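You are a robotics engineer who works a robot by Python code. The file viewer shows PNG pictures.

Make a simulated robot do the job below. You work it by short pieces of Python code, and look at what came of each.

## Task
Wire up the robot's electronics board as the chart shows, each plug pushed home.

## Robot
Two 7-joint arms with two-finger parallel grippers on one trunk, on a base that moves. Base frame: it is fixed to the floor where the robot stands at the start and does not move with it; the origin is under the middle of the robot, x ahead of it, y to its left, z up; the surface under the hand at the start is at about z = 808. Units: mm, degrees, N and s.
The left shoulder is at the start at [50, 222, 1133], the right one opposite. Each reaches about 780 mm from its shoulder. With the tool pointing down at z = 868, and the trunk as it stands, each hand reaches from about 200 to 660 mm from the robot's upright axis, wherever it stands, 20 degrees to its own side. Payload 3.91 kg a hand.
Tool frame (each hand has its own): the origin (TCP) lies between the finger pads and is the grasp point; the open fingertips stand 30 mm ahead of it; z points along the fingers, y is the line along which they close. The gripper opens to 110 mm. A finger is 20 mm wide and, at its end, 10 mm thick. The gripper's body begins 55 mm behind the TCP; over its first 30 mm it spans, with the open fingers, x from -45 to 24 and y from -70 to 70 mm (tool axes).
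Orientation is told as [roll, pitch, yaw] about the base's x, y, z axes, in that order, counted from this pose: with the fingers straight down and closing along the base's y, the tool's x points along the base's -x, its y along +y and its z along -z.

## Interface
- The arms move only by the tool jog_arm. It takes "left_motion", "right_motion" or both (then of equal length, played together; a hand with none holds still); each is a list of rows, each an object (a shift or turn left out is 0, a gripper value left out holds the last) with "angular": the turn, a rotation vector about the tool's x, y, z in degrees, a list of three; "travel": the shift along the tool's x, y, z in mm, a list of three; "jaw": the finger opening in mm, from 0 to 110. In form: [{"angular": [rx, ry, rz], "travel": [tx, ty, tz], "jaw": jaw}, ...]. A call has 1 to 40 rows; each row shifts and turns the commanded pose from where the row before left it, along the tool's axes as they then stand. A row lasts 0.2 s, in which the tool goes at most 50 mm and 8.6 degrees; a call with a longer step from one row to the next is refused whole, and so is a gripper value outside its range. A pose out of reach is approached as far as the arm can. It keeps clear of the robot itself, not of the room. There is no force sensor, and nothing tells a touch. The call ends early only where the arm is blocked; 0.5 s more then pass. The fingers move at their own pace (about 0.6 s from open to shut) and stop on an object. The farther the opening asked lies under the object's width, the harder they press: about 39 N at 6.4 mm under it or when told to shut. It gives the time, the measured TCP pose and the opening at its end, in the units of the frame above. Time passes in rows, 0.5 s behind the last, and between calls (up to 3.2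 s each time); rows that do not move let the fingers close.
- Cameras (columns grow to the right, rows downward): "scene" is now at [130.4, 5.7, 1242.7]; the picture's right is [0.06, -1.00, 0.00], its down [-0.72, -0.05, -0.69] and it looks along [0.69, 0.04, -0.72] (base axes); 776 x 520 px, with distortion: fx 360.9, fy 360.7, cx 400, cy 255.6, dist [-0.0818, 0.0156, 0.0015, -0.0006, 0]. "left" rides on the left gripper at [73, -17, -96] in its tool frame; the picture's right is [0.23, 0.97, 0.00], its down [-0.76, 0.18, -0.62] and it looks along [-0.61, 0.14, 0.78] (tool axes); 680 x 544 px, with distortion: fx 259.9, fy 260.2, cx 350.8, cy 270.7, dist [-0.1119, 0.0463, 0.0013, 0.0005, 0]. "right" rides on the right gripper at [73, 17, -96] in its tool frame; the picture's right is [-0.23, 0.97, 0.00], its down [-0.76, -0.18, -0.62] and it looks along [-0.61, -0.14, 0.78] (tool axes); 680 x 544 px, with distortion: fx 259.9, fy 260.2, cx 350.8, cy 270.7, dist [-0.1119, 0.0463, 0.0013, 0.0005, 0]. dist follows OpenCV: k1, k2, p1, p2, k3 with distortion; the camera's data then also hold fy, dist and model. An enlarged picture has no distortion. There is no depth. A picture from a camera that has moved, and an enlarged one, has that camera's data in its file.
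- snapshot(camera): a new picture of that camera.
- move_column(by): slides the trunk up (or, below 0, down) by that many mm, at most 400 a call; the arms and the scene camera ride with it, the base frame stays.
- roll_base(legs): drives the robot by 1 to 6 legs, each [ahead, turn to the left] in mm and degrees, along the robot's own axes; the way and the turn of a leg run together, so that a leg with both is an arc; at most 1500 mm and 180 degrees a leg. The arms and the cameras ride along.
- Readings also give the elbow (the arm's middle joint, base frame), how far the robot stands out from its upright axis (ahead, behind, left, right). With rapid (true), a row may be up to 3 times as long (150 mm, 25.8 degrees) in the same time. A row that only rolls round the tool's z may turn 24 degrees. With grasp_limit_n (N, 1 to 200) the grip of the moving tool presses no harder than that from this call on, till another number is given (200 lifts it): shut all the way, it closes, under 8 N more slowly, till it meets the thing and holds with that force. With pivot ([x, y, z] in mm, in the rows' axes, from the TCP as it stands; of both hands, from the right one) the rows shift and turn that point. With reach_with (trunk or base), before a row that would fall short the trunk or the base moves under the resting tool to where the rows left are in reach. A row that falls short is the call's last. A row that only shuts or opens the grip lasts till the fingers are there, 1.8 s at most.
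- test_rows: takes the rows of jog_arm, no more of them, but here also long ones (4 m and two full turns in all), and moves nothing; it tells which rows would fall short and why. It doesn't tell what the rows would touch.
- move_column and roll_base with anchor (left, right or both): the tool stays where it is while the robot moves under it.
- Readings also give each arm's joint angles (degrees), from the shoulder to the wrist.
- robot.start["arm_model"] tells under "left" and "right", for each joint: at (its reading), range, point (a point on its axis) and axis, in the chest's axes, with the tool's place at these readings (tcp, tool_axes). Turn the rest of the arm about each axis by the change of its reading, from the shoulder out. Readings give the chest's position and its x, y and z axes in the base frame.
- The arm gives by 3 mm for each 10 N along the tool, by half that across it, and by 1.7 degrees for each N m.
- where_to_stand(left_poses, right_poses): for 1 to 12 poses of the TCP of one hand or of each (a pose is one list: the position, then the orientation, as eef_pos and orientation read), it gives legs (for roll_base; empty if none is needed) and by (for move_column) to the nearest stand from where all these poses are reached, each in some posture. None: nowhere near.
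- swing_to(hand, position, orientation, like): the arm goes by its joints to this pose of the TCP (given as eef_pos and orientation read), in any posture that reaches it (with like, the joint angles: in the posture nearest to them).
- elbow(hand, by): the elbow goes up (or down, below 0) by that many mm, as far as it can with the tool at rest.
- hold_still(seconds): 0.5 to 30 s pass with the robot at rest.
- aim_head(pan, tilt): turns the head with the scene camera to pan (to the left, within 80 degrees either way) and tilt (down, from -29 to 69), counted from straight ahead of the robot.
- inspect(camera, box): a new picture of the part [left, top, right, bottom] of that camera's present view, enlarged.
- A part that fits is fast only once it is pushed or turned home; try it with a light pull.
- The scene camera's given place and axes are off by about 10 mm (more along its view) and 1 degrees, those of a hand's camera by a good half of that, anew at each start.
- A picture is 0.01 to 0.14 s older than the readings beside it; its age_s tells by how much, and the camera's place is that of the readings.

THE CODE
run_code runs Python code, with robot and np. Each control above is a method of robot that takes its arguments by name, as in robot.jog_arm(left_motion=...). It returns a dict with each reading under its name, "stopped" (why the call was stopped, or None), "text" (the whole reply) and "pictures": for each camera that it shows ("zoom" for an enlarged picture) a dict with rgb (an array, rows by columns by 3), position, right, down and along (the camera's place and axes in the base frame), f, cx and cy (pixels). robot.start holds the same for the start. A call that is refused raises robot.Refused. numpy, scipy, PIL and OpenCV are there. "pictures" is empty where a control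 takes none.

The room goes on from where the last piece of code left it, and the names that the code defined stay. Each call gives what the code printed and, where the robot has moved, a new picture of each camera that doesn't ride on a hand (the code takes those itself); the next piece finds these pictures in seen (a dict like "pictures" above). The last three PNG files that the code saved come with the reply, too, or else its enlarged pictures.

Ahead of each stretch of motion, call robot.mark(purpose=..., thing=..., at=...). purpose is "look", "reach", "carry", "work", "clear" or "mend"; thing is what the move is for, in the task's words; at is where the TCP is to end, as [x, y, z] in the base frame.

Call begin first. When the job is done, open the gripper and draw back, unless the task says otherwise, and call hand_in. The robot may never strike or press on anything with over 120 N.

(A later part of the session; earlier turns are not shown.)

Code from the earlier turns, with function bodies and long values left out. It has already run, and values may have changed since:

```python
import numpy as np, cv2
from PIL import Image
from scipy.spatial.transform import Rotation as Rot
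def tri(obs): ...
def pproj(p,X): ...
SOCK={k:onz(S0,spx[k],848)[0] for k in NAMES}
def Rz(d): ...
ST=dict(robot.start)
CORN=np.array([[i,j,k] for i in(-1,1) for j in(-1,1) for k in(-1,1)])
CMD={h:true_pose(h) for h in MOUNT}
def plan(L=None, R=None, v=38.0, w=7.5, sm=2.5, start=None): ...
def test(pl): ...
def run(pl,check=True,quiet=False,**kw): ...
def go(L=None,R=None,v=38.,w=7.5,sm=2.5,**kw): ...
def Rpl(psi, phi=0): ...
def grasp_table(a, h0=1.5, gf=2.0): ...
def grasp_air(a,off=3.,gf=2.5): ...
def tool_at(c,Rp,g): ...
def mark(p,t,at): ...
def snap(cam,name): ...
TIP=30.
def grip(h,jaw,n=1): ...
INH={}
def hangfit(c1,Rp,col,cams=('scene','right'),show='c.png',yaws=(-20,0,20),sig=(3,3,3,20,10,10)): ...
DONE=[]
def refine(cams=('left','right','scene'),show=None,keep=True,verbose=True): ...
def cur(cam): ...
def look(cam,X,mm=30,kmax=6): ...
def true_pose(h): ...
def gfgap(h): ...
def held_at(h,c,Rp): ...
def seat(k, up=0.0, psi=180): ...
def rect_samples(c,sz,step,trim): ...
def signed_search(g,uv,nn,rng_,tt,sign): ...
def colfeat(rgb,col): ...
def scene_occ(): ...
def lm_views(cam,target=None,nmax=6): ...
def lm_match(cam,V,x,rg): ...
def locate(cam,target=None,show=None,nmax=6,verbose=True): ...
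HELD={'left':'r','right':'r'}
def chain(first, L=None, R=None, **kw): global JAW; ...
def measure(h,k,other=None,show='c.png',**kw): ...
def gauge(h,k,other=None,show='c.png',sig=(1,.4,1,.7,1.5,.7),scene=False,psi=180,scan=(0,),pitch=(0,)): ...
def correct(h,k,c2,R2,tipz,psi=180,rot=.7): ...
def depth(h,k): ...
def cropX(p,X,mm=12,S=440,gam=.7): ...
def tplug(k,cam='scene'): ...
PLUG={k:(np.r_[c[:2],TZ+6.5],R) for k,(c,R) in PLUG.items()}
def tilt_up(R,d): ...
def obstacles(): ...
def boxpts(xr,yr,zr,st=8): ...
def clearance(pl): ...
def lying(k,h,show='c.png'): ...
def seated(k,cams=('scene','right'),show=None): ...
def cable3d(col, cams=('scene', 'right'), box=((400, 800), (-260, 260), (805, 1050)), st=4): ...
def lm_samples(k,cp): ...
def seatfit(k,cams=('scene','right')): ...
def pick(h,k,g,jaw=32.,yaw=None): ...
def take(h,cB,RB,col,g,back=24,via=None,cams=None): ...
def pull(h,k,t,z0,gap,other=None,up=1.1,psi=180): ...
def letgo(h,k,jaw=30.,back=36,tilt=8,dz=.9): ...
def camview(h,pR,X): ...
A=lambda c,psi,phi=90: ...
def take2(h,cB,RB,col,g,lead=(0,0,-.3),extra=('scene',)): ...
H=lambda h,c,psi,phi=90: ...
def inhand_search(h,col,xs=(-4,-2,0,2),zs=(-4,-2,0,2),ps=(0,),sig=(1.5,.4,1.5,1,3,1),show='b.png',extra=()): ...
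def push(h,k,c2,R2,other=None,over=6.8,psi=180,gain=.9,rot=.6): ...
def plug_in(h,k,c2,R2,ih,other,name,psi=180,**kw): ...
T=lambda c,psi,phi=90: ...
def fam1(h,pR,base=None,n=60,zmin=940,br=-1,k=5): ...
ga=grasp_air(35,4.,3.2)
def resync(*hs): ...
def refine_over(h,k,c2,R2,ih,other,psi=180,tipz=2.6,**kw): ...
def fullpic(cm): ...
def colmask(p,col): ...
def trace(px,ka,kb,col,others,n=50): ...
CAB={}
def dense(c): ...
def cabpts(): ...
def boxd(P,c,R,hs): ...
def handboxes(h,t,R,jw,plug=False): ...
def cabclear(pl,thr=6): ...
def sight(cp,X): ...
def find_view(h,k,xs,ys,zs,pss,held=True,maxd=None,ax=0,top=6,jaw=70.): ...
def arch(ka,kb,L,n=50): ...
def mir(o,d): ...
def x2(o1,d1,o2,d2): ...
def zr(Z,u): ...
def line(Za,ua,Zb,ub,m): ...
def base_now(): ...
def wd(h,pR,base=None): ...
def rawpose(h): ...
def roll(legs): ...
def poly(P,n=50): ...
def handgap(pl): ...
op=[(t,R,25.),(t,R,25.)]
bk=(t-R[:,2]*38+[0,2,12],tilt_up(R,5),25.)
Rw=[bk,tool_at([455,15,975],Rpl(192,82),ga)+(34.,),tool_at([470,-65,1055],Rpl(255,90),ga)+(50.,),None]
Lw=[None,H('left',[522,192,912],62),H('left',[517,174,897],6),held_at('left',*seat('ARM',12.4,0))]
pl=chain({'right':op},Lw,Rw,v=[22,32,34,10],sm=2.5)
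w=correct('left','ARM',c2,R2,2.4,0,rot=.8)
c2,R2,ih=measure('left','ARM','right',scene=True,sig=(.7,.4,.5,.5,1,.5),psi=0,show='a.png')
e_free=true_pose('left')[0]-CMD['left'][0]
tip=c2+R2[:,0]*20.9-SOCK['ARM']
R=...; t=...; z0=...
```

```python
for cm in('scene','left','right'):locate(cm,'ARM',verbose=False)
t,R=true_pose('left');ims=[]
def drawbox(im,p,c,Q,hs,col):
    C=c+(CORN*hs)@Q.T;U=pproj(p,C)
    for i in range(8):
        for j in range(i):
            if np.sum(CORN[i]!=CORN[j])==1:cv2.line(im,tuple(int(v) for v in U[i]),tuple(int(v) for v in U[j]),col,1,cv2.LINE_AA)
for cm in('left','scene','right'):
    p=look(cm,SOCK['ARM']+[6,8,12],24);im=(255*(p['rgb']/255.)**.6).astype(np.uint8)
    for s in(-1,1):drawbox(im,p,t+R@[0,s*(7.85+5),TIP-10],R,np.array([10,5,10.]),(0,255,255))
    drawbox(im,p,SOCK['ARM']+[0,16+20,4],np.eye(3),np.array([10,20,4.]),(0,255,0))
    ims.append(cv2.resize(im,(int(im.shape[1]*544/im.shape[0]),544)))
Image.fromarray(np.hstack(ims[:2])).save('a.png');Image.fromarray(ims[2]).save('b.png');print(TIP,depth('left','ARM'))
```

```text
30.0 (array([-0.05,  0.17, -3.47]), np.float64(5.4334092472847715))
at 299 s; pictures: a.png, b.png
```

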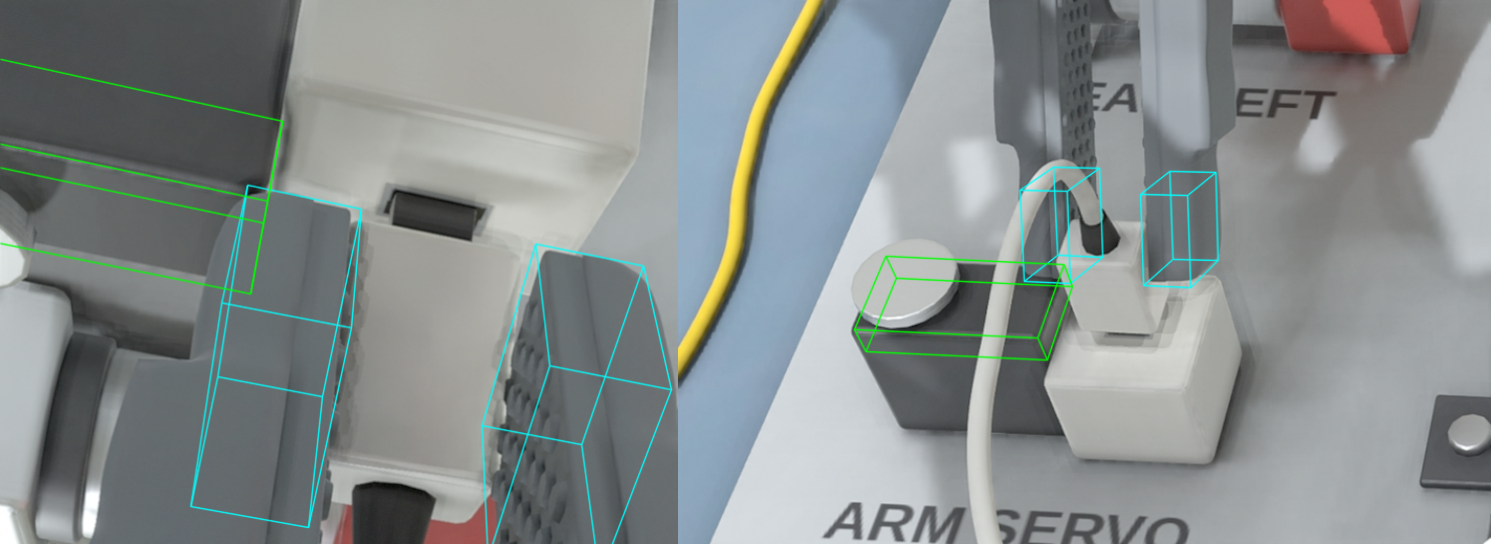

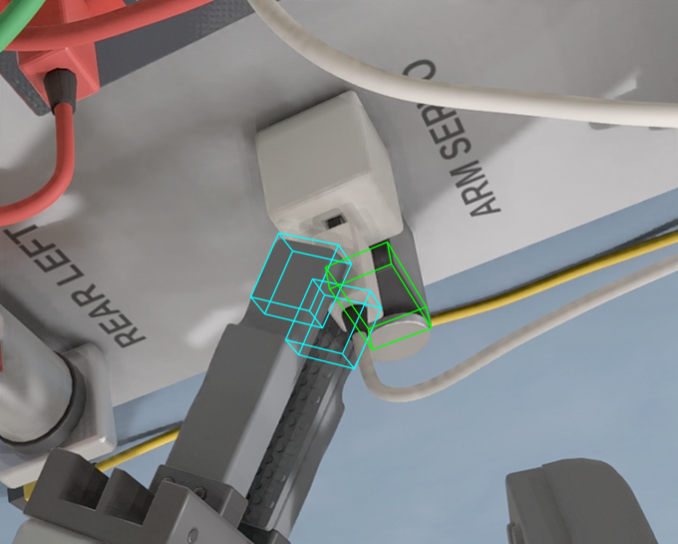

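```python
t,R=CMD['left'];print(t,z0)
run({'left':[(t+[0,0,dz],R,5.) for dz in(1.5,2.7,3.4,3.7)]},check=False,quiet=True)
d,gap=depth('left','ARM');print('eased',d,'lag',true_pose('left')[0]-CMD['left'][0]-e_free)
```

```text
[533.99 167.97 871.51] 878.0127987261466
eased [-0.09  0.17 -3.49] lag [-0.06  0.14 -0.71]
at 300 s; pictures: scene, 7670_zoom.png, 7671_zoom.png, 7672_zoom.png
```

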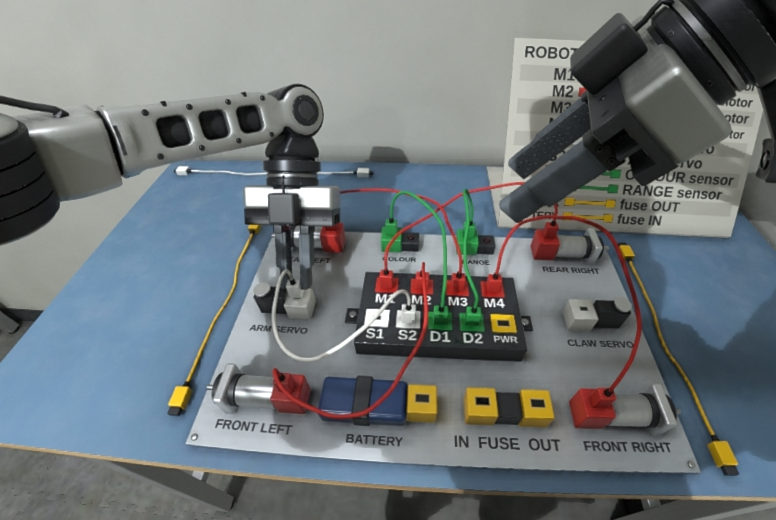

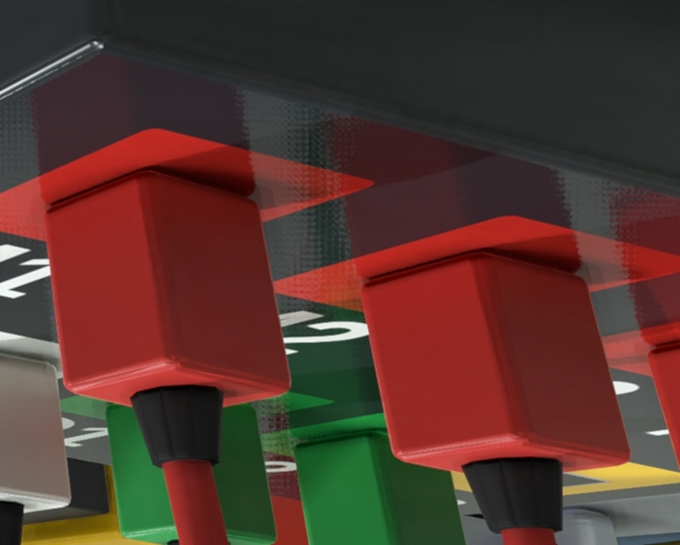

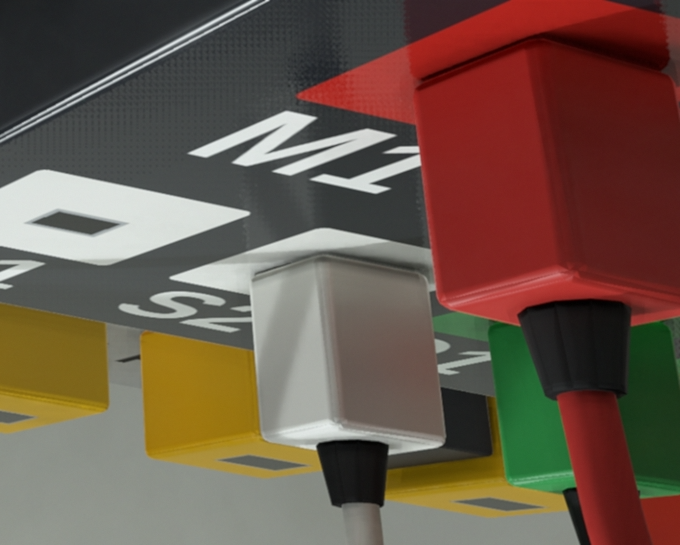

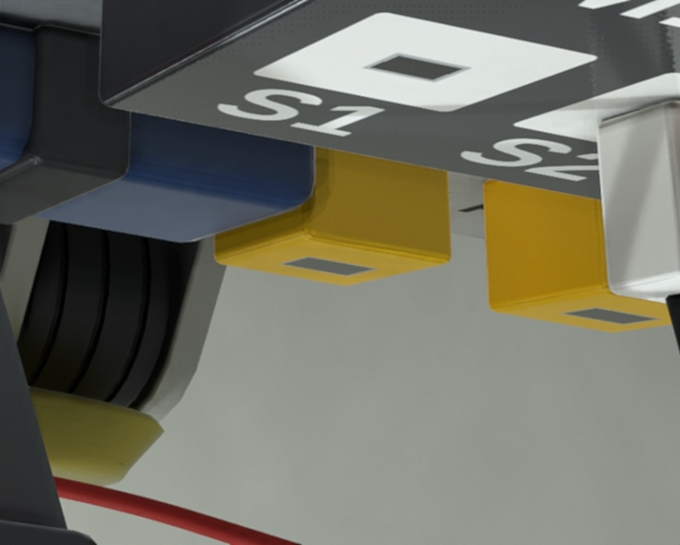

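```python
t,R=CMD['left'];t0=t-[0,0,.7];t1=t0+[-3,0,6.4]
tt,Rt=true_pose('left');cP=tt+Rt@INH['left'][0];RP=Rt@INH['left'][1]
mark('work','white plug into the arm servo',t1)
run({'left':[(t0,R,22.),(t0+[0,0,3.5],R,22.),(t1,R,22.),(t1,R,22.),(t1,R,5.),(t1,R,5.)]},check=False)
for cm in('scene','left','right'):locate(cm,'ARM',verbose=False)
tt,Rt=true_pose('left');INH['left']=(Rt.T@(cP-tt),Rt.T@RP);print(INH['left'][0],gfgap('left'))
c2,R2,ih=measure('left','ARM','right',scene=True,sig=(1,.5,1,1,3,1),psi=0)
```

```text
rows 6 t 301.6 chest z 1133.0
 left: cmd [530.99 167.97 880.91] err [0.97 2.17 3.4 ] rot [ 0.73 -0.16  0.45] eef-err [1.41 2.53 2.79] gap 15.7 q [  84   27  -98   66  112 -105 -139] elb [ 411  336 1100]
[ 0.65 -0.47 33.59] (np.float64(9.6), np.float64(9.72))
 ARM: tip-socket [ 0.06  0.11 -3.54] tilt [ 0.26 -0.4   0.34] gap under body 5.35 | moved in hand [ 0.13 -0.15 -0.1 ] sd [0.07 0.06 0.07 0.5  0.49 0.34] inl 0.92 n 113
  in hand [ 0.65 -0.33 33.76] err [0.92 3.4  2.91]
at 302 s; pictures: scene, c.png
```

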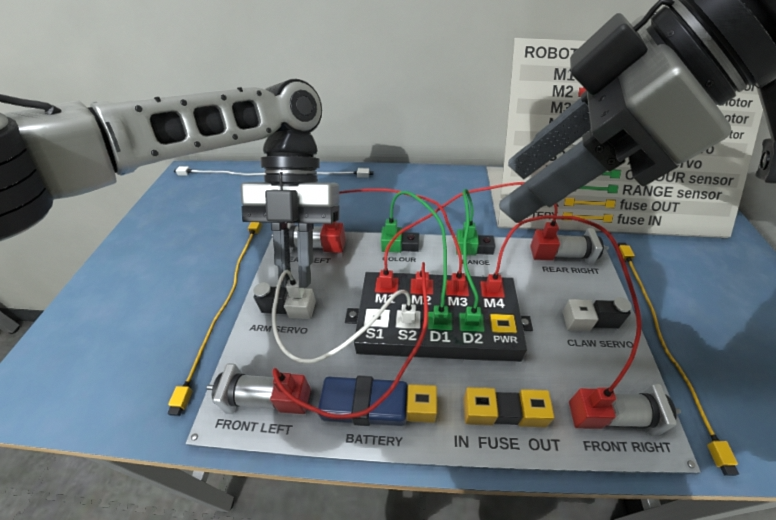

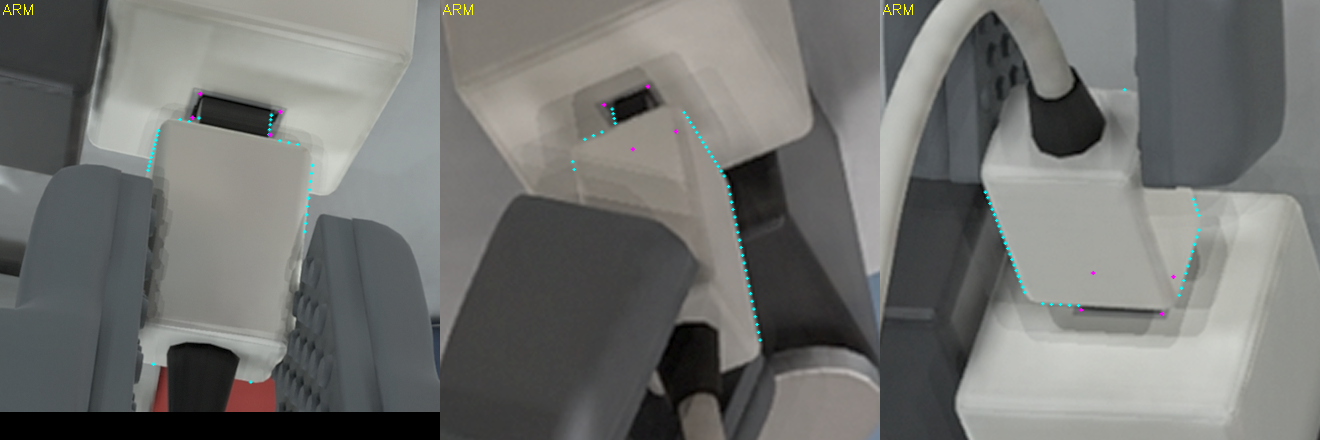

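```python
INH['left']=ih;t,R=CMD['left'];z0=t[2]+3.54+.4;fw=-Rz(0)[:,0]
run({'left':[(np.r_[t[:2],z0-z]+fw*.1*max(0,z-8),R,5.) for z in(6.5,9,11.5,14,16.4)]},check=False,quiet=True)
d,gap=depth('left','ARM');print('pressed',d,gap,'err',true_pose('left')[0]-CMD['left'][0])
locate('scene','ARM',verbose=False);o=measure('left','ARM','right',scene=True,sig=(1,.5,1,1,2,1),psi=0,show='a.png')
gap2=o[0][2]-12-SOCK['ARM'][2]
if gap<.45 and gap2<.45:print('moved by pull',pull('left','ARM',t,z0,gap,'right',psi=0))
```

```text
pressed [ 0.07 -0.1  -9.34] -0.44333561963946977 err [2.07 3.27 9.46]
 ARM: tip-socket [ 0.14  0.02 -9.22] tilt [ 0.4  -0.06  0.71] gap under body -0.32 | moved in hand [-0.06  0.03  0.04] sd [0.09 0.07 0.08 0.54 0.56 0.47] inl 0.88 n 97
  in hand [ 0.65 -0.35 33.69] err [2.09 3.27 9.53]
  pulled: tip [ 0.21 -0.04 -9.22] gap -0.32 (was -0.44)
 ARM: tip-socket [ 0.19  0.01 -9.11] tilt [ 0.07 -0.21  0.61] gap under body -0.21 | moved in hand [-0.11  0.12  0.07] sd [0.11 0.08 0.09 0.52 0.59 0.46] inl 0.84 n 63
  in hand [ 0.64 -0.44 33.63] err [1.02 3.3  1.2 ]
moved by pull 0.11903166693332423
at 305 s; pictures: scene, a.png, c.png
```

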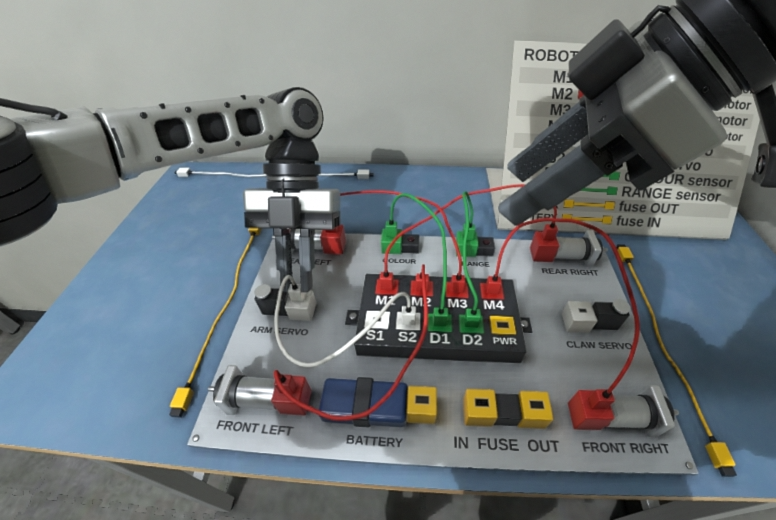

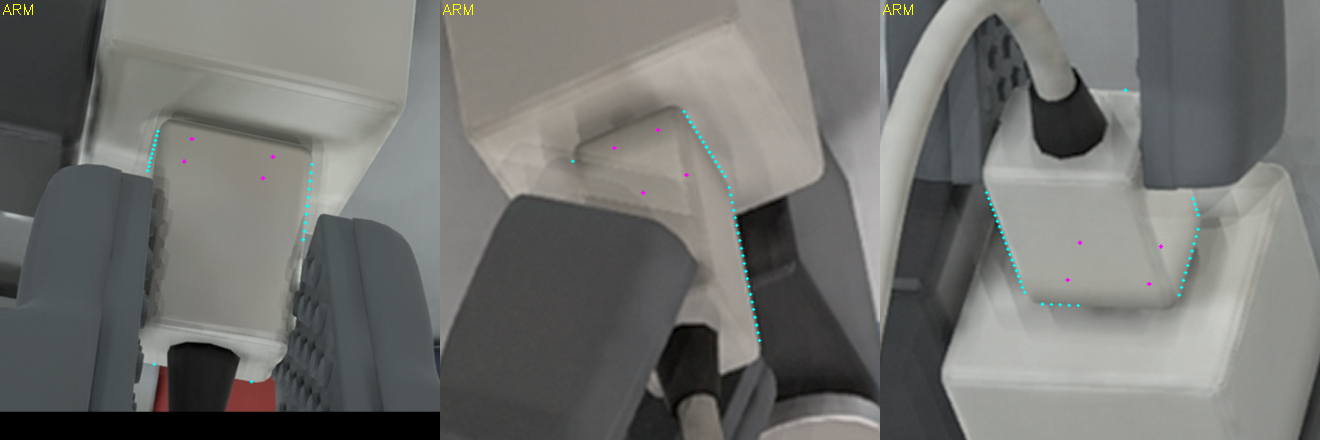

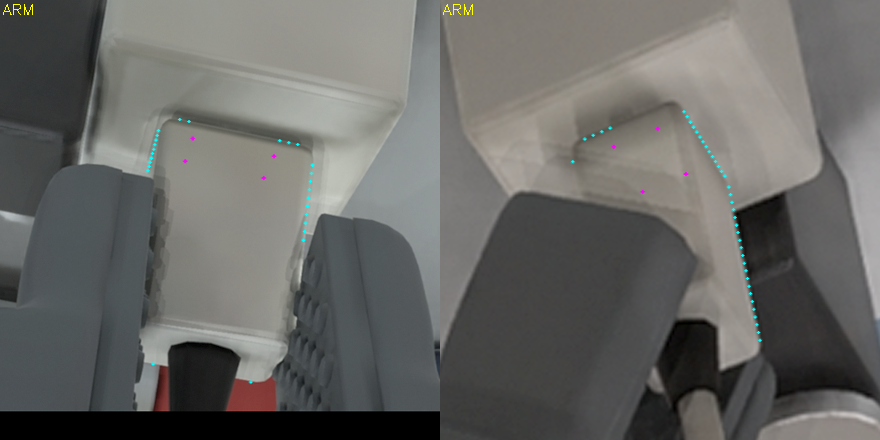

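```python
PLUG['w10']=(np.array([854.7,527.3,807.]),Rz(90.2));g=grasp_table(35,1.2,1.3)
for off in(16,20,24):
    pg,Rg=tool_at(PLUG['w10'][0],Rz(90.2-off),g);W=np.vstack([c_+(CORN*hs)@Q.T for nm,c_,Q,hs in handboxes('left',pg,Rg,38.)]);W2=(CORN*[35,70,15]+[-10,0,-70])@Rg.T+pg
    print(off,[round(wd('left',(pg,Rg),(b,0,0,1133))) for b in(210,225,240,255)],'max x',W[:,0].max().round(),W2[:,0].max().round())
t,R=CMD['left'];t=t-[0,0,1.2];op=[(t,R,25.),(t,R,25.)];bk=(t-R[:,2]*30+[0,2,14],tilt_up(R,4),25.)
Lw=[bk,tool_at([565,235,940],Rpl(20,72),ga)+(34.,),tool_at([630,450,930],Rpl(62,18),g)+(38.,)]
HELD.pop('left',None)
pl=chain({'left':op},Lw,None,v=[22,36,40],sm=2.5);clearance(pl);cabclear(pl,10);print(test(pl))
```

```text
16 [597, 583, 570, 556] max x 896.0 908.0
20 [587, 574, 560, 547] max x 891.0 904.0
24 [578, 565, 551, 538] max x 887.0 898.0
 clear left 19 {'finger': (2.2, 1, [522, 190, 847]), 'body': (61.8, 1, [595, 152, 926]), 'cam': (12.0, 2, [646, 165, 884])}
 cables left 19 {('finger', 'S2'): (7.3, 3, [513, 171, 874])}
every row is in reach
at 305 s; pictures: scene
```

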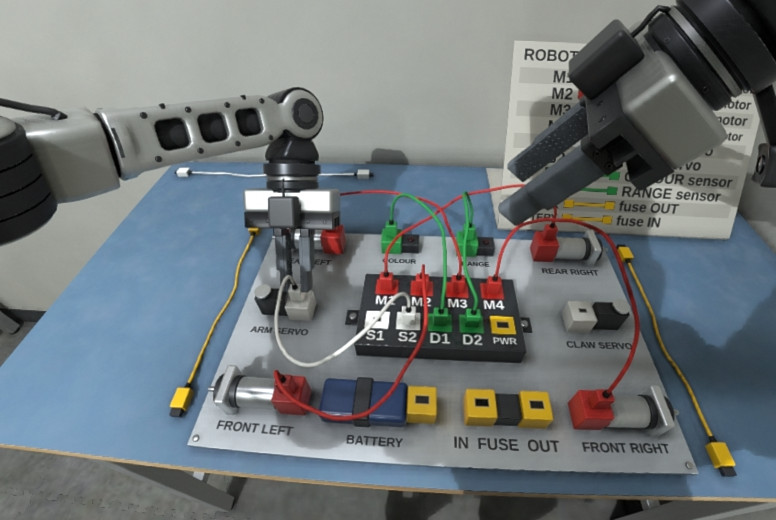

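```python
DONE.append('ARM');off=21;pg,Rg=tool_at(PLUG['w10'][0],Rz(90.2-off),g)
mark('clear','white plug in the arm servo',Lw[-1][0]);run(pl)
mark('reach','white lead for S1 - claw servo',pg);roll([[145,0]])
Lw=[(pg+[-22,-15,65],Rpl(88-off,7)@g[1],38.),(pg+[0,0,22],Rg,38.)]
pl=plan(Lw,None,v=[36,22],sm=2.5);print(test({'left':pl['left']+[(pg,Rg,38.)]}),wd('left',(pg,Rg)));snap('left','a.png');
```

```text
rows 19 t 309.4 chest z 1132.1
 left: cmd [624.16 439.02 955.18] err [-0.31  3.45  3.74] rot [0.41 0.12 0.2 ] eef-err [-0.46  4.08  2.82] gap 37.6 q [ 101   57 -110   88   58  -83  -83] elb [ 314  464 1160]
t 315.2 stopped in leg 1: the robot was blocked (the scanner: something stands in the base's way); the commanded pose is now the measured one [203.1, 0.7, 0.0] [202.8, -0.4, 1133.1]
 turn -0.03 shift [array([115.45,  -0.34,  -1.28]), array([114.93,   0.13,  -0.1 ])]
 left: cmd [739.49 438.87 955.18] err [-0.19  3.26  2.46] rot [0.4  0.04 0.18] eef-err [-0.99  2.43  4.62] gap 37.6 q [ 101   57 -110   88   59  -83  -83] elb [ 428  462 1160]
 right: cmd [ 581.68  -77.63 1076.51] err [1.15 0.48 0.79] rot [ 0.23  0.2  -0.03] eef-err [ 0.32 -1.57  0.69] gap 49.7 q [113  52 -96 122 113 -58  -7] elb [ 432 -445 1209]
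Traceback (most recent call last):
  File "code177", line 3, in <module>
    mark('reach','white lead for S1 - claw servo',pg);roll([[145,0]])
                                                      ~~~~^^^^^^^^^^^
  File "code160", line 13, in roll
    if res['stopped']:raise RuntimeError(res['text'])
                      ^^^^^^^^^^^^^^^^^^^^^^^^^^^^^^^
RuntimeError: time: 315.2
left_eef_pos: [738.5, 441.3, 959.8]
left_orientation: [-0.3, 37.2, -118.1]
left_finger_gap: 37.6
left_joint angles: [100.7, 57.3, -109.5, 88.1, 58.6, -82.9, -82.8]
left_elbow: [427.8, 461.8, 1159.8]
right_eef_pos: [582.0, -79.2, 1077.2]
right_orientation: [0.2, -35.3, 74.8]
right_finger_gap: 49.7
right_joint angles: [113.0, 52.4, -95.6, 121.6, 112.8, -58.5, -7.0]
right_elbow: [432.1, -445.2, 1209.3]
trunk travel left (down, up): [-375.0, 107.0]
robot x, y, heading: [203.1, 0.7, 0.0]
stands out: [578.0, 293.0, 529.0, 507.0]
chest position: [202.8, -0.4, 1133.1]
chest axes: [[1.0, -0.0015, 0.0], [0.0015, 1.0, 0.0], [0.0, 0.0, 1.0]]
head pan, tilt: [3.6, 46.4]
stopped in leg 1: the robot was blocked (the scanner: something stands in the base's way); the commanded pose is now the measured one
at 315 s; pictures: scene
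```

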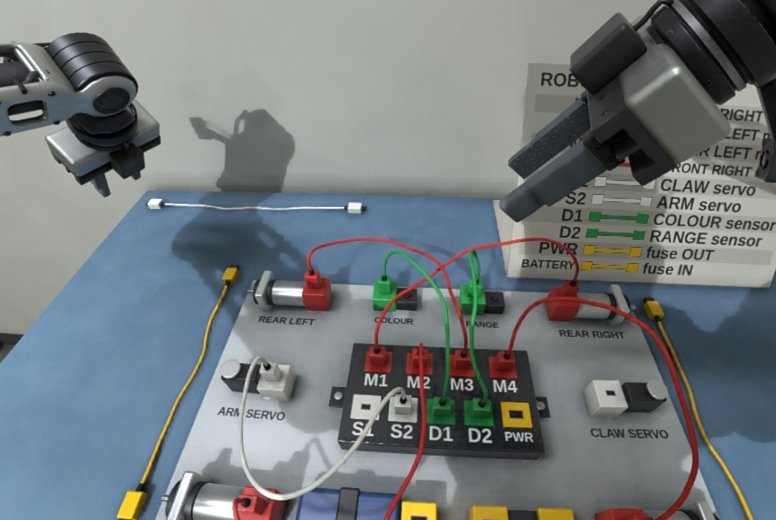

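```python
resync('left','right')
for off in(22,24,26,28,30):
    pg,Rg=tool_at(PLUG['w10'][0],Rz(90.2-off),g)
    Lw=[(pg+[-22,-15,65],Rpl(88-off,7)@g[1],38.),(pg+[0,0,22],Rg,38.)]
    pl=plan(Lw,None,v=[36,22],sm=2.5);print(off,round(wd('left',(pg,Rg))),test({'left':pl['left']+[(pg+[0,0,10],Rg,38.),(pg+[2,0,-3],Rg,38.)]})[:200]);fam1('left',(pg,Rg),k=2)
```

```text
22 589 left hand would fall short: row 11 (row 11: the arm is stretched; short by 9.0 mm and 0.0 degrees; the last pose is in reach with the trunk moved by -50.0 mm; with reach_with the robot looks for a pla
24 585 every row is in reach
    l m16 [  60   15   -5   18  -42  -54 -104] elb [ 309  300 1008]
    l m8 [  77   20 -139   18   74  -49  -83] elb [ 322  314 1053]
26 580 every row is in reach
    l m23 [  57   11   21   25  -62  -50 -113] elb [305 284 992]
    l m5 [  80   23 -142   25   72  -48  -79] elb [ 322  326 1067]
28 576 every row is in reach
    l m28 [  54   12   13   30  -52  -51 -116] elb [297 290 980]
    l m25 [  77   28 -122   30   53  -51  -80] elb [ 312  347 1063]
30 572 every row is in reach
    l m32 [  52   13   12   34  -47  -51 -119] elb [290 292 971]
    l m3 [  83   26 -144   34   67  -45  -75] elb [ 318  343 1084]
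at 315 s; pictures: scene
```

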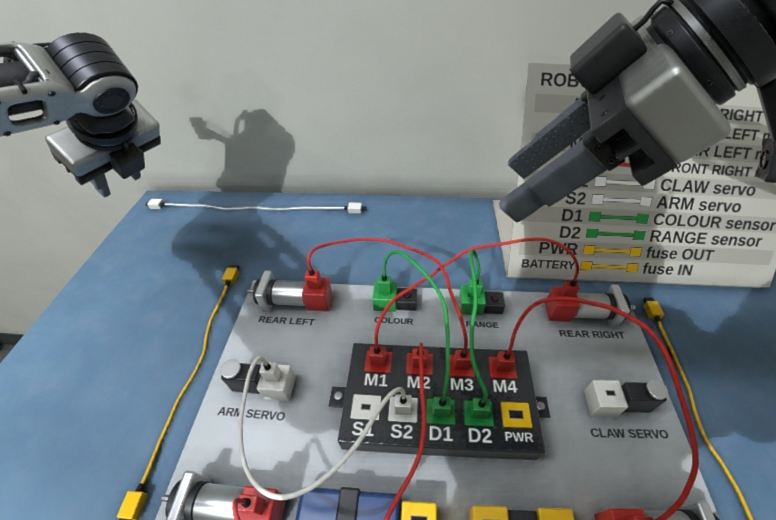

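```python
off=26;g=grasp_table(35,1.2,2.6);pg,Rg=tool_at(PLUG['w10'][0],Rz(90.2-off),g)
Lw=[(pg+[-22,-15,65],Rpl(88-off,7)@g[1],40.),(pg+[0,0,22],Rg,40.)]
pl=plan(Lw,None,v=[36,22],sm=2.5)
mark('reach','white lead for S1 - claw servo',pg);run(pl);snap('left','a.png');c,Rp=lying('w10','left')
```

```text
rows 9 t 317.8 chest z 1133.0
 left: cmd [845.6  508.47 849.1 ] err [ 1.36 -1.06  0.1 ] rot [ 0.15  0.01 -0.17] eef-err [ 0.1   0.53 -0.2 ] gap 39.6 q [  78   30 -112   33   46  -57  -82] elb [ 513  354 1067]
  w10 [855.73 525.24 807.  ] shift [ 1.03 -2.06  0.  ] yaw 90.1 inl 1.0
at 318 s; pictures: scene, a.png, c.png
```

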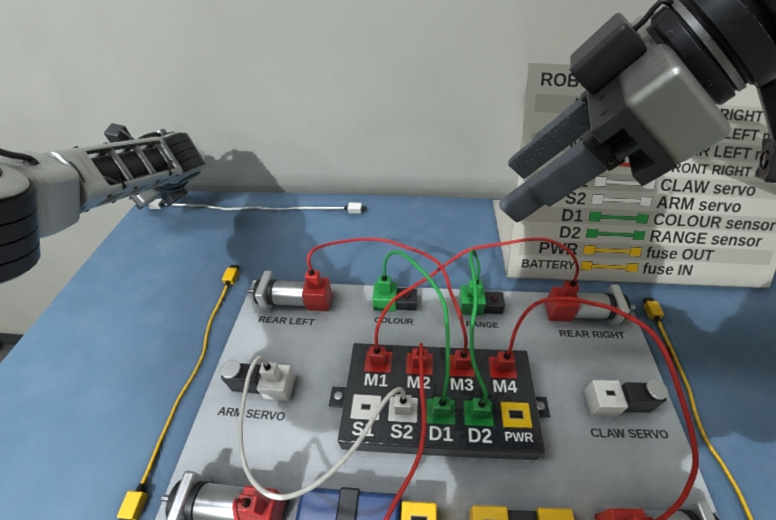

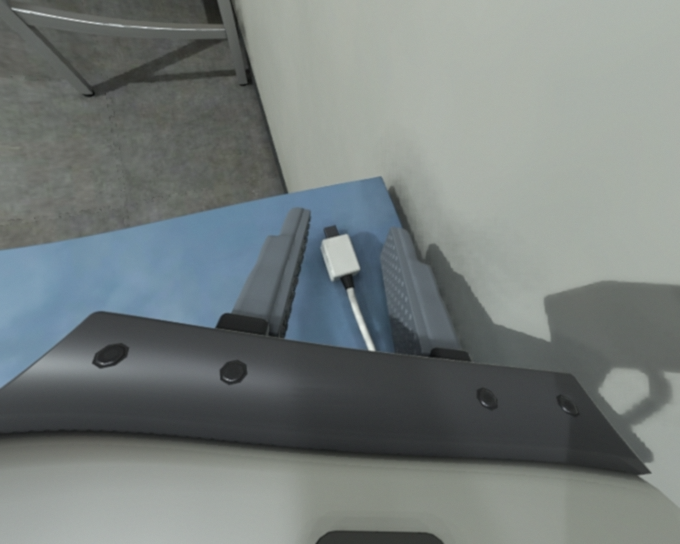

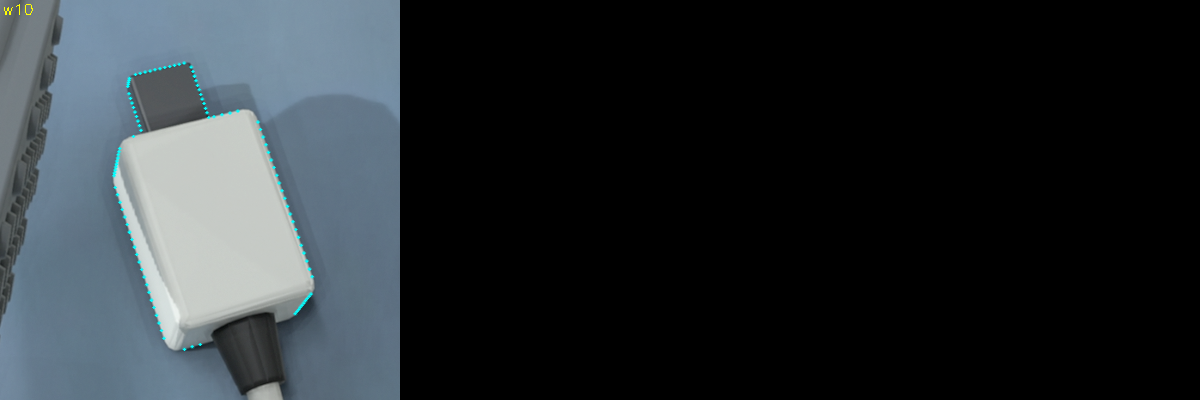

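```python
g=grasp_table(35,2.3,2.6)
pick('left','w10',g,jaw=38.,yaw=90.1-off)
ih=INH['left'];print(Rot.from_matrix(g[1]@ih[1]).as_rotvec(degrees=True));snap('left','a.png');
```

```text
w10 [855.73 525.24 807.  ] shift [ 1.03 -2.06  0.  ] yaw 90.1 inl 1.0
 clear left 7 {'finger': (3.2, 7, [837, 532, 803]), 'body': (12.0, 1, [883, 455, 888]), 'cam': (50.0, 1, [845, 499, 961])}
rows 7 t 319.6 chest z 1133.1
 left: cmd [845.23 507.49 827.2 ] err [-1.26  1.05  0.5 ] rot [0.28 0.13 0.04] eef-err [-0.73  2.01  0.9 ] gap 16.1 q [  74   27 -111   26   46  -54  -83] elb [ 515  342 1054]
  in hand [-5.79 -0.06 28.74] planned [-5.37  0.   29.29] 0.35
  gf (np.float64(1.92), np.float64(12.23))
[ 0.03  0.08 -0.56]
at 320 s; pictures: scene, b.png, c.png, a.png
```

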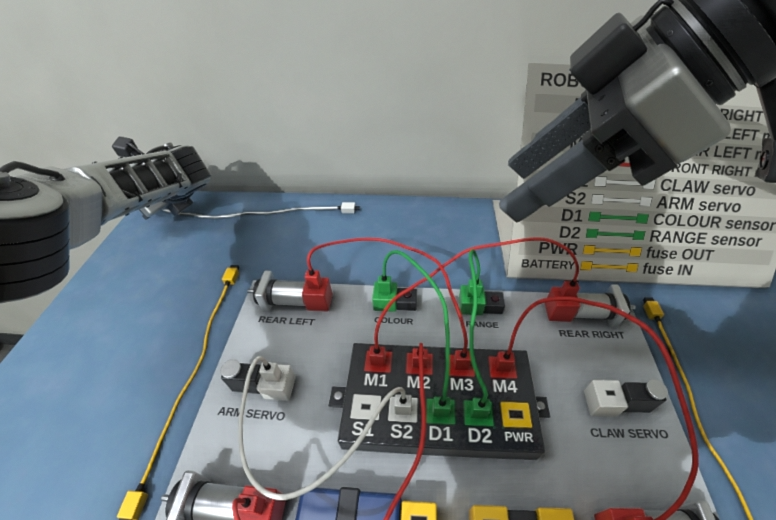

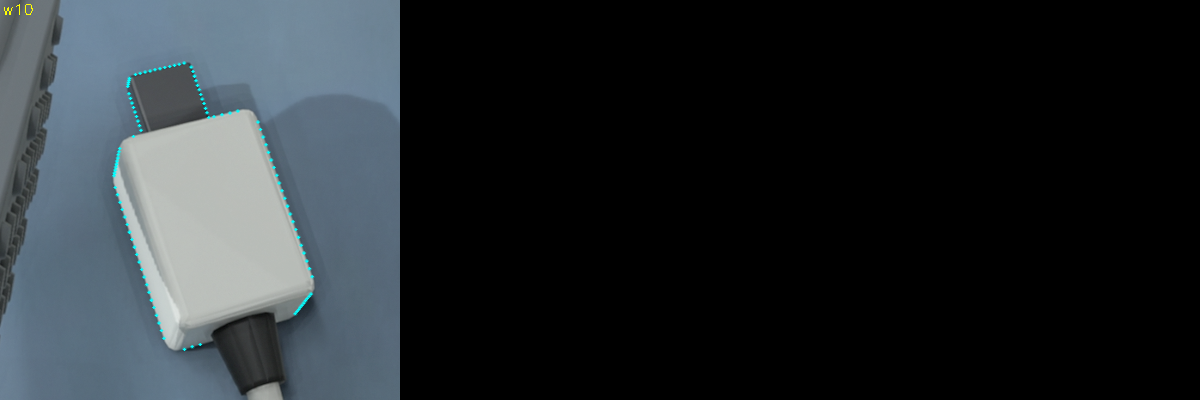

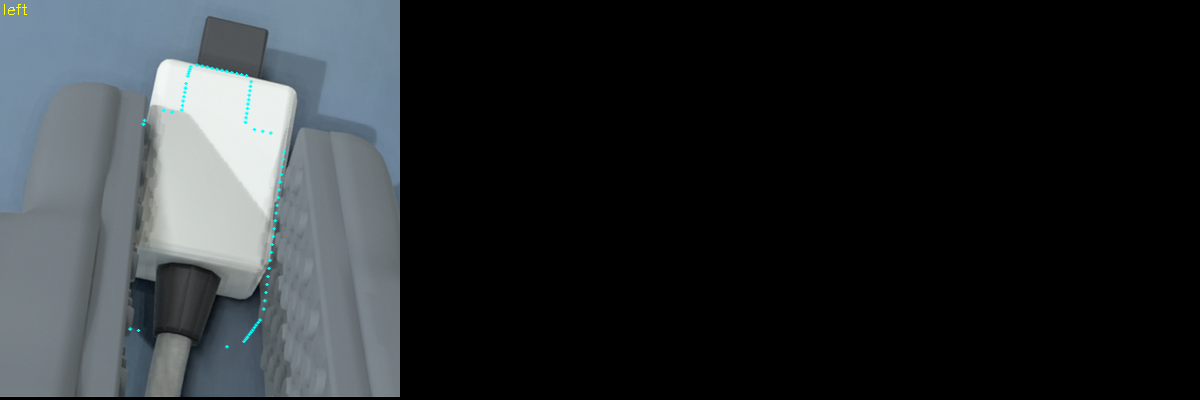

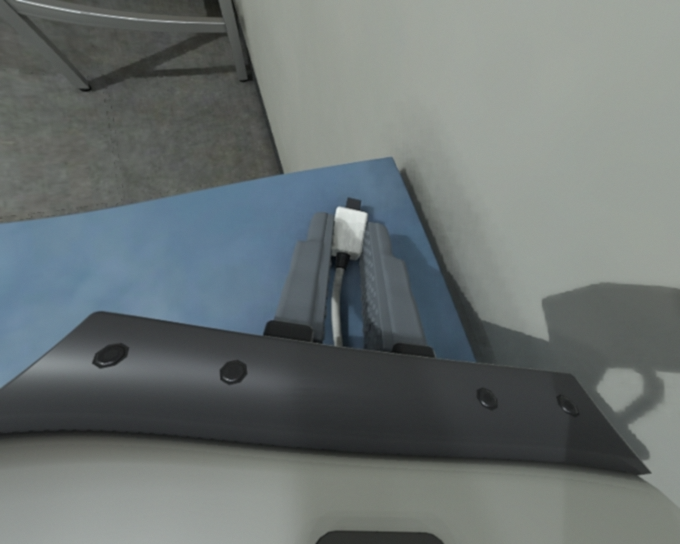

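```python
ci,Ri=INH['left'];INH['left']=(ci+Ri[:,0]*6,Ri)
ih=inhand_search('left','w',xs=(-1.5,0,1.5),zs=(0,),sig=(1.5,.5,.3,.5,.7,2.),show='c.png');INH['left']=ih
print(gfgap('left'),Rot.from_matrix(g[1]@ih[1]).as_rotvec(degrees=True),ST['left_finger_gap'])
```

```text
36 0.72 [-1.74  0.42 34.2 ] pitch [-0.   -0.76 -1.87]
   36 0.72 [-1.75  0.43 34.24] pitch [ 0.01 -0.73 -1.88]
   11 0.35 [-2.29  0.37 33.56] pitch [ 0.02 -0.28 -1.97]
(np.float64(8.58), np.float64(11.98)) [ 0.02 -0.68 -2.43] 16.1
at 320 s; pictures: c.png
```

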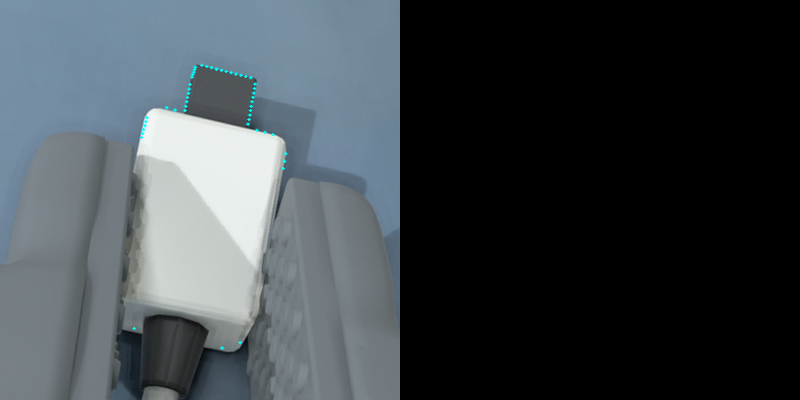

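```python
locate('scene',verbose=False);locate('right',verbose=False)
CAB['S2']=trace([(398,390),(384,400),(368,422),(345,455),(315,484),(285,497),(258,486),(243,450),(241,405),(248,368),(258,357)],'S2','ARM','w',['right'],zmax=940)
gh=grasp_air(35,5.,10.)
for ph,ps,fin in((3,5,[615,85,1330]),(-5,5,[620,85,1325]),(3,-10,[620,70,1330])):
    Lw=[H('left',[850,526,850],64,0),H('left',[815,450,990],60,12),H('left',[800,365,1120],55,12),H('left',[788,310,1205],48,6),H('left',[740,250,1290],35,ph),H('left',[670,155,1328],ps+12,ph),H('left',fin,ps,ph)]
    Rw=[None]*4+[None,tool_at([590,-40,1050],Rpl(300,90),gh)+(50.,),tool_at([612,35,1005],Rpl(345,90),gh)+(50.,)]
    pl=plan(Lw,Rw,v=[18,38,38,36,34,30,24],sm=4);print(ph,ps,test(pl)[:220],[round(wd('left',w)) for w in Lw])
clearance(pl);cabclear(pl,20);handgap(pl)
```

```text
S2 ARM length 365
[[486, 23, 876], [468, 38, 905], [440, 48, 927], [420, 57, 935], [406, 70, 926], [396, 89, 903], [389, 110, 896], [394, 133, 895], [412, 152, 891], [441, 175, 866], [469, 187, 861], [494, 189, 871], [515, 177, 874]]
3 5 every row is in reach [563, 503, 492, 485, 466, 439, 419]
-5 5 left hand would fall short: row 31, 32, 33 (row 31: the arm would meet the robot's body; short by 11.0 mm and 2.0 degrees; the last pose is in reach with the trunk moved by -50.0 mm; with reach_with the robot looks for a [563, 503, 492, 485, 440, 411, 390]
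3 -10 every row is in reach [563, 503, 492, 485, 466, 423, 411]
 clear left 34 {'finger': (5.6, 1, [836, 532, 806]), 'body': (12.6, 1, [882, 454, 871]), 'cam': (50.6, 1, [844, 498, 944])}
 clear right 34 {'finger': (135.3, 34, [624, 63, 1004]), 'body': (106.4, 32, [700, -40, 1108]), 'cam': (35.9, 29, [738, -100, 1073])}
 cables left 34 {}
 cables right 34 {}
 hands 121 at row 32
at 320 s; pictures: scene, 8110_zoom.png, 8111_zoom.png, 8112_zoom.png
```

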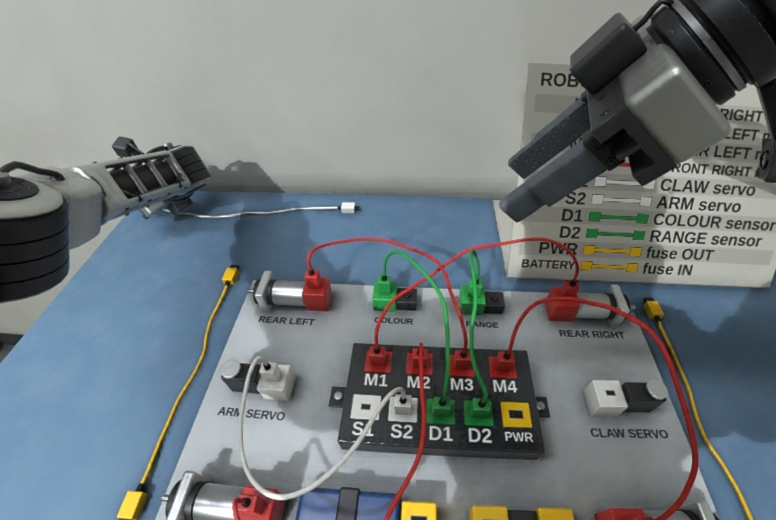

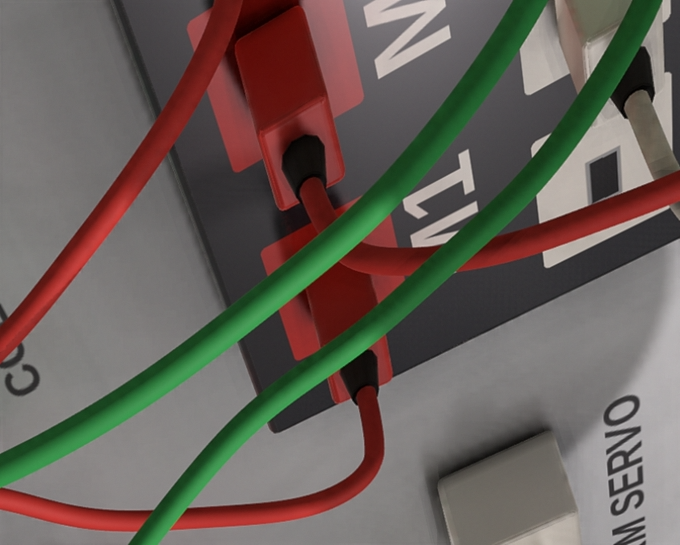

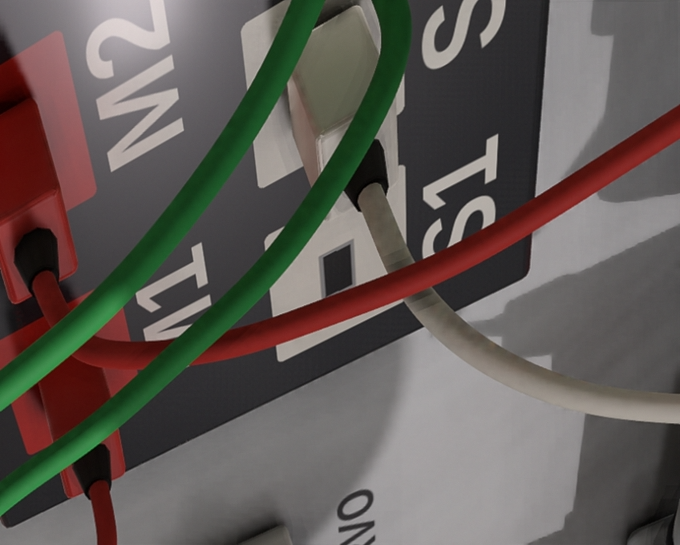

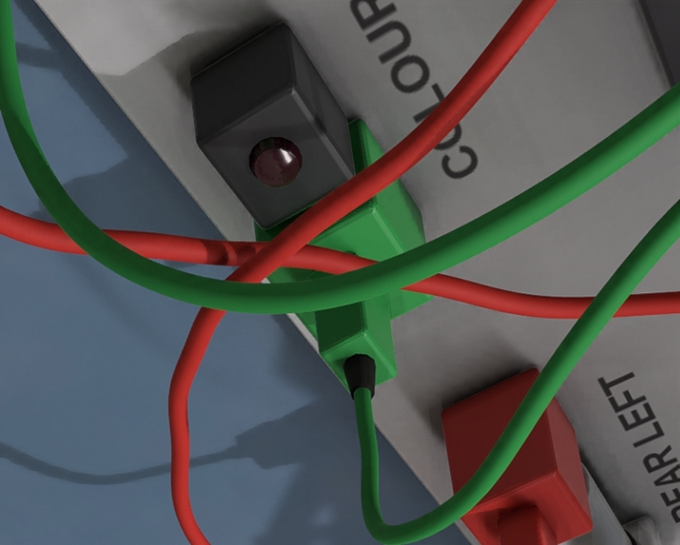

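```python
ph,ps,fin=3,3,[618,82,1330]
Lw=[H('left',[850,526,850],64,0),H('left',[815,450,990],60,12),H('left',[800,365,1120],55,12),H('left',[788,310,1205],48,6),H('left',[740,250,1290],35,ph),H('left',[672,155,1328],ps+12,ph),H('left',fin,ps,ph)]
Rw=[None]*4+[None,tool_at([585,-40,1050],Rpl(300,90),gh)+(50.,),tool_at([612,25,1008],Rpl(342,90),gh)+(50.,)]
pl=plan(Lw,Rw,v=[18,38,38,36,34,28,20],sm=4.5)
mark('carry','white lead for S1 - claw servo',Lw[-1][0]);run(pl);snap('right','a.png');
```

```text
rows 34 t 326.8 chest z 1132.2
 left: cmd [ 592.47   79.95 1352.73] err [-2.09  1.28 -0.35] rot [-0.05 -0.16  0.24] eef-err [-1.47  0.65 -0.03] gap 16.0 q [ 145   25  -83   97   93 -102 -105] elb [ 406  328 1362]
 right: cmd [ 625.33   20.67 1036.31] err [-0.84 -0.02 -0.29] rot [-0.08  0.15 -0.08] eef-err [ 0.87 -0.67  0.29] gap 49.7 q [  96    6  -88   61  128 -104 -101] elb [ 547 -235 1166]
at 327 s; pictures: scene, a.png
```

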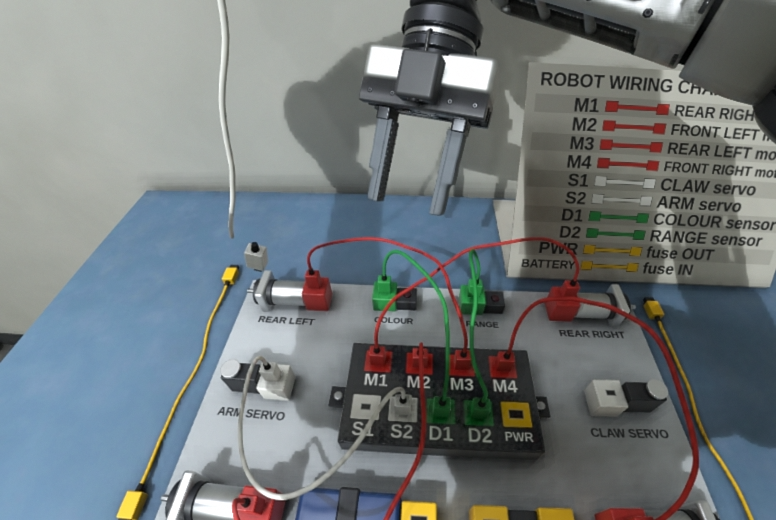

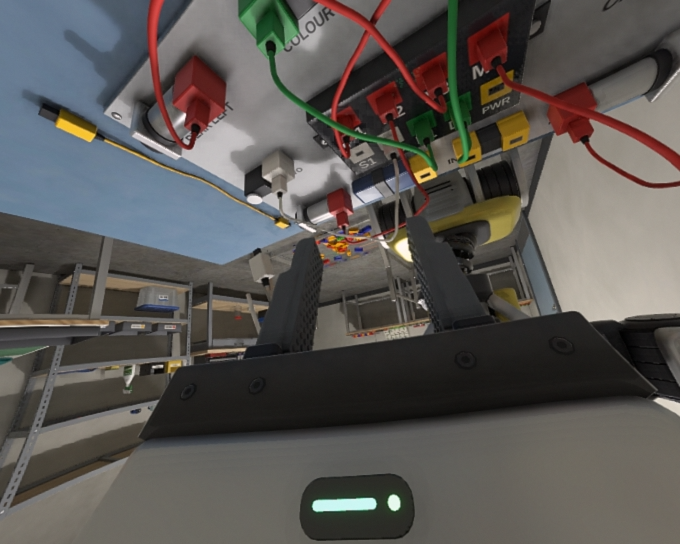

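```python
locate('scene',verbose=False);locate('right',verbose=False);snap('scene','a.png');snap('right','b.png');
```

```text
at 332 s; pictures: a.png, b.png
```

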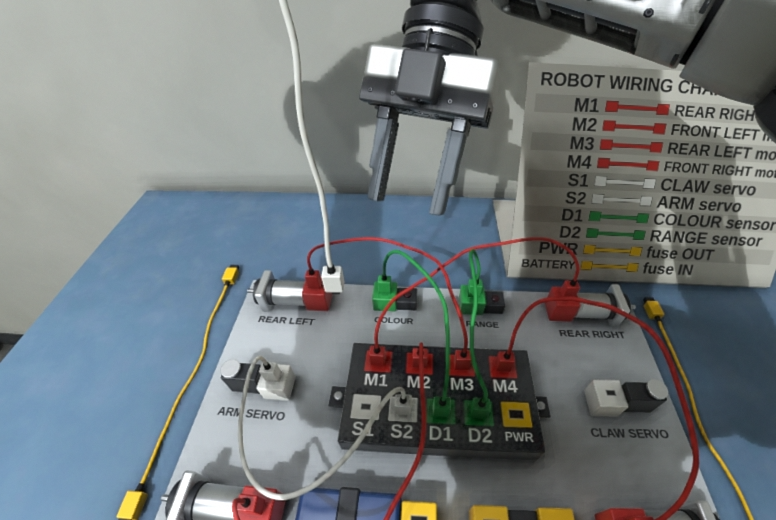

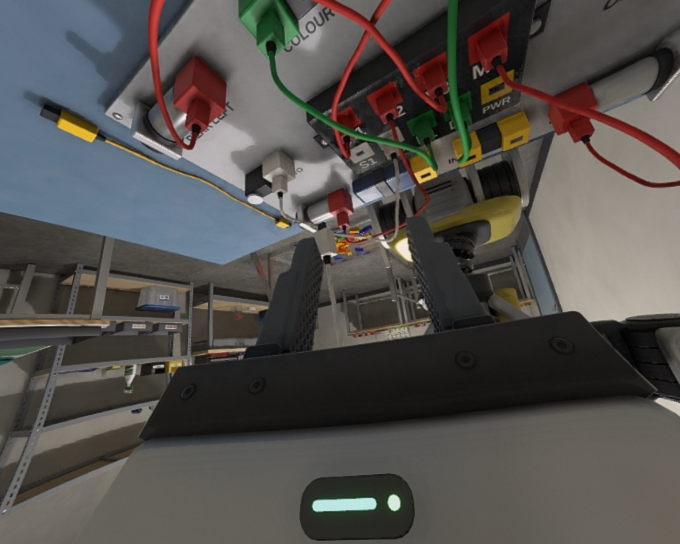

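```python
S=fullpic('scene');Rr=fullpic('right');c0,e=tri([(S,(332,280)),(Rr,(326,243))]);print(c0,e)
cB,RB=hangfit(c0,Rpl(5,90),'w',cams=('scene','right'),show='c.png',yaws=(-20,-10,0,10,20))
pg,Rg=tool_at(cB,RB,gh);pl=plan(None,[(pg+RB[:,2]*24+[0,0,10],Rg,42.),(pg,Rg,30.)]);print(test(pl),wd('right',(pg,Rg)));cabclear(pl,20);clearance(pl)
```

```text
[549.02  88.57 973.25] [np.float64(0.781881031814364), np.float64(0.7818810318142875)]
 plug [550.28  88.37 974.2 ] nose [ 0.03  0.03 -1.  ] top-face yaw 1.9 inl 0.74 sd [0.05 0.03 0.06 0.6  0.26 0.17]
every row is in reach 518.0734687027111
 cables right 6 {}
 clear right 6 {'finger': (101.5, 6, [556, 64, 973]), 'body': (107.8, 1, [702, -35, 1106]), 'cam': (55.5, 1, [752, -55, 1059])}
at 332 s; pictures: scene, c.png
```

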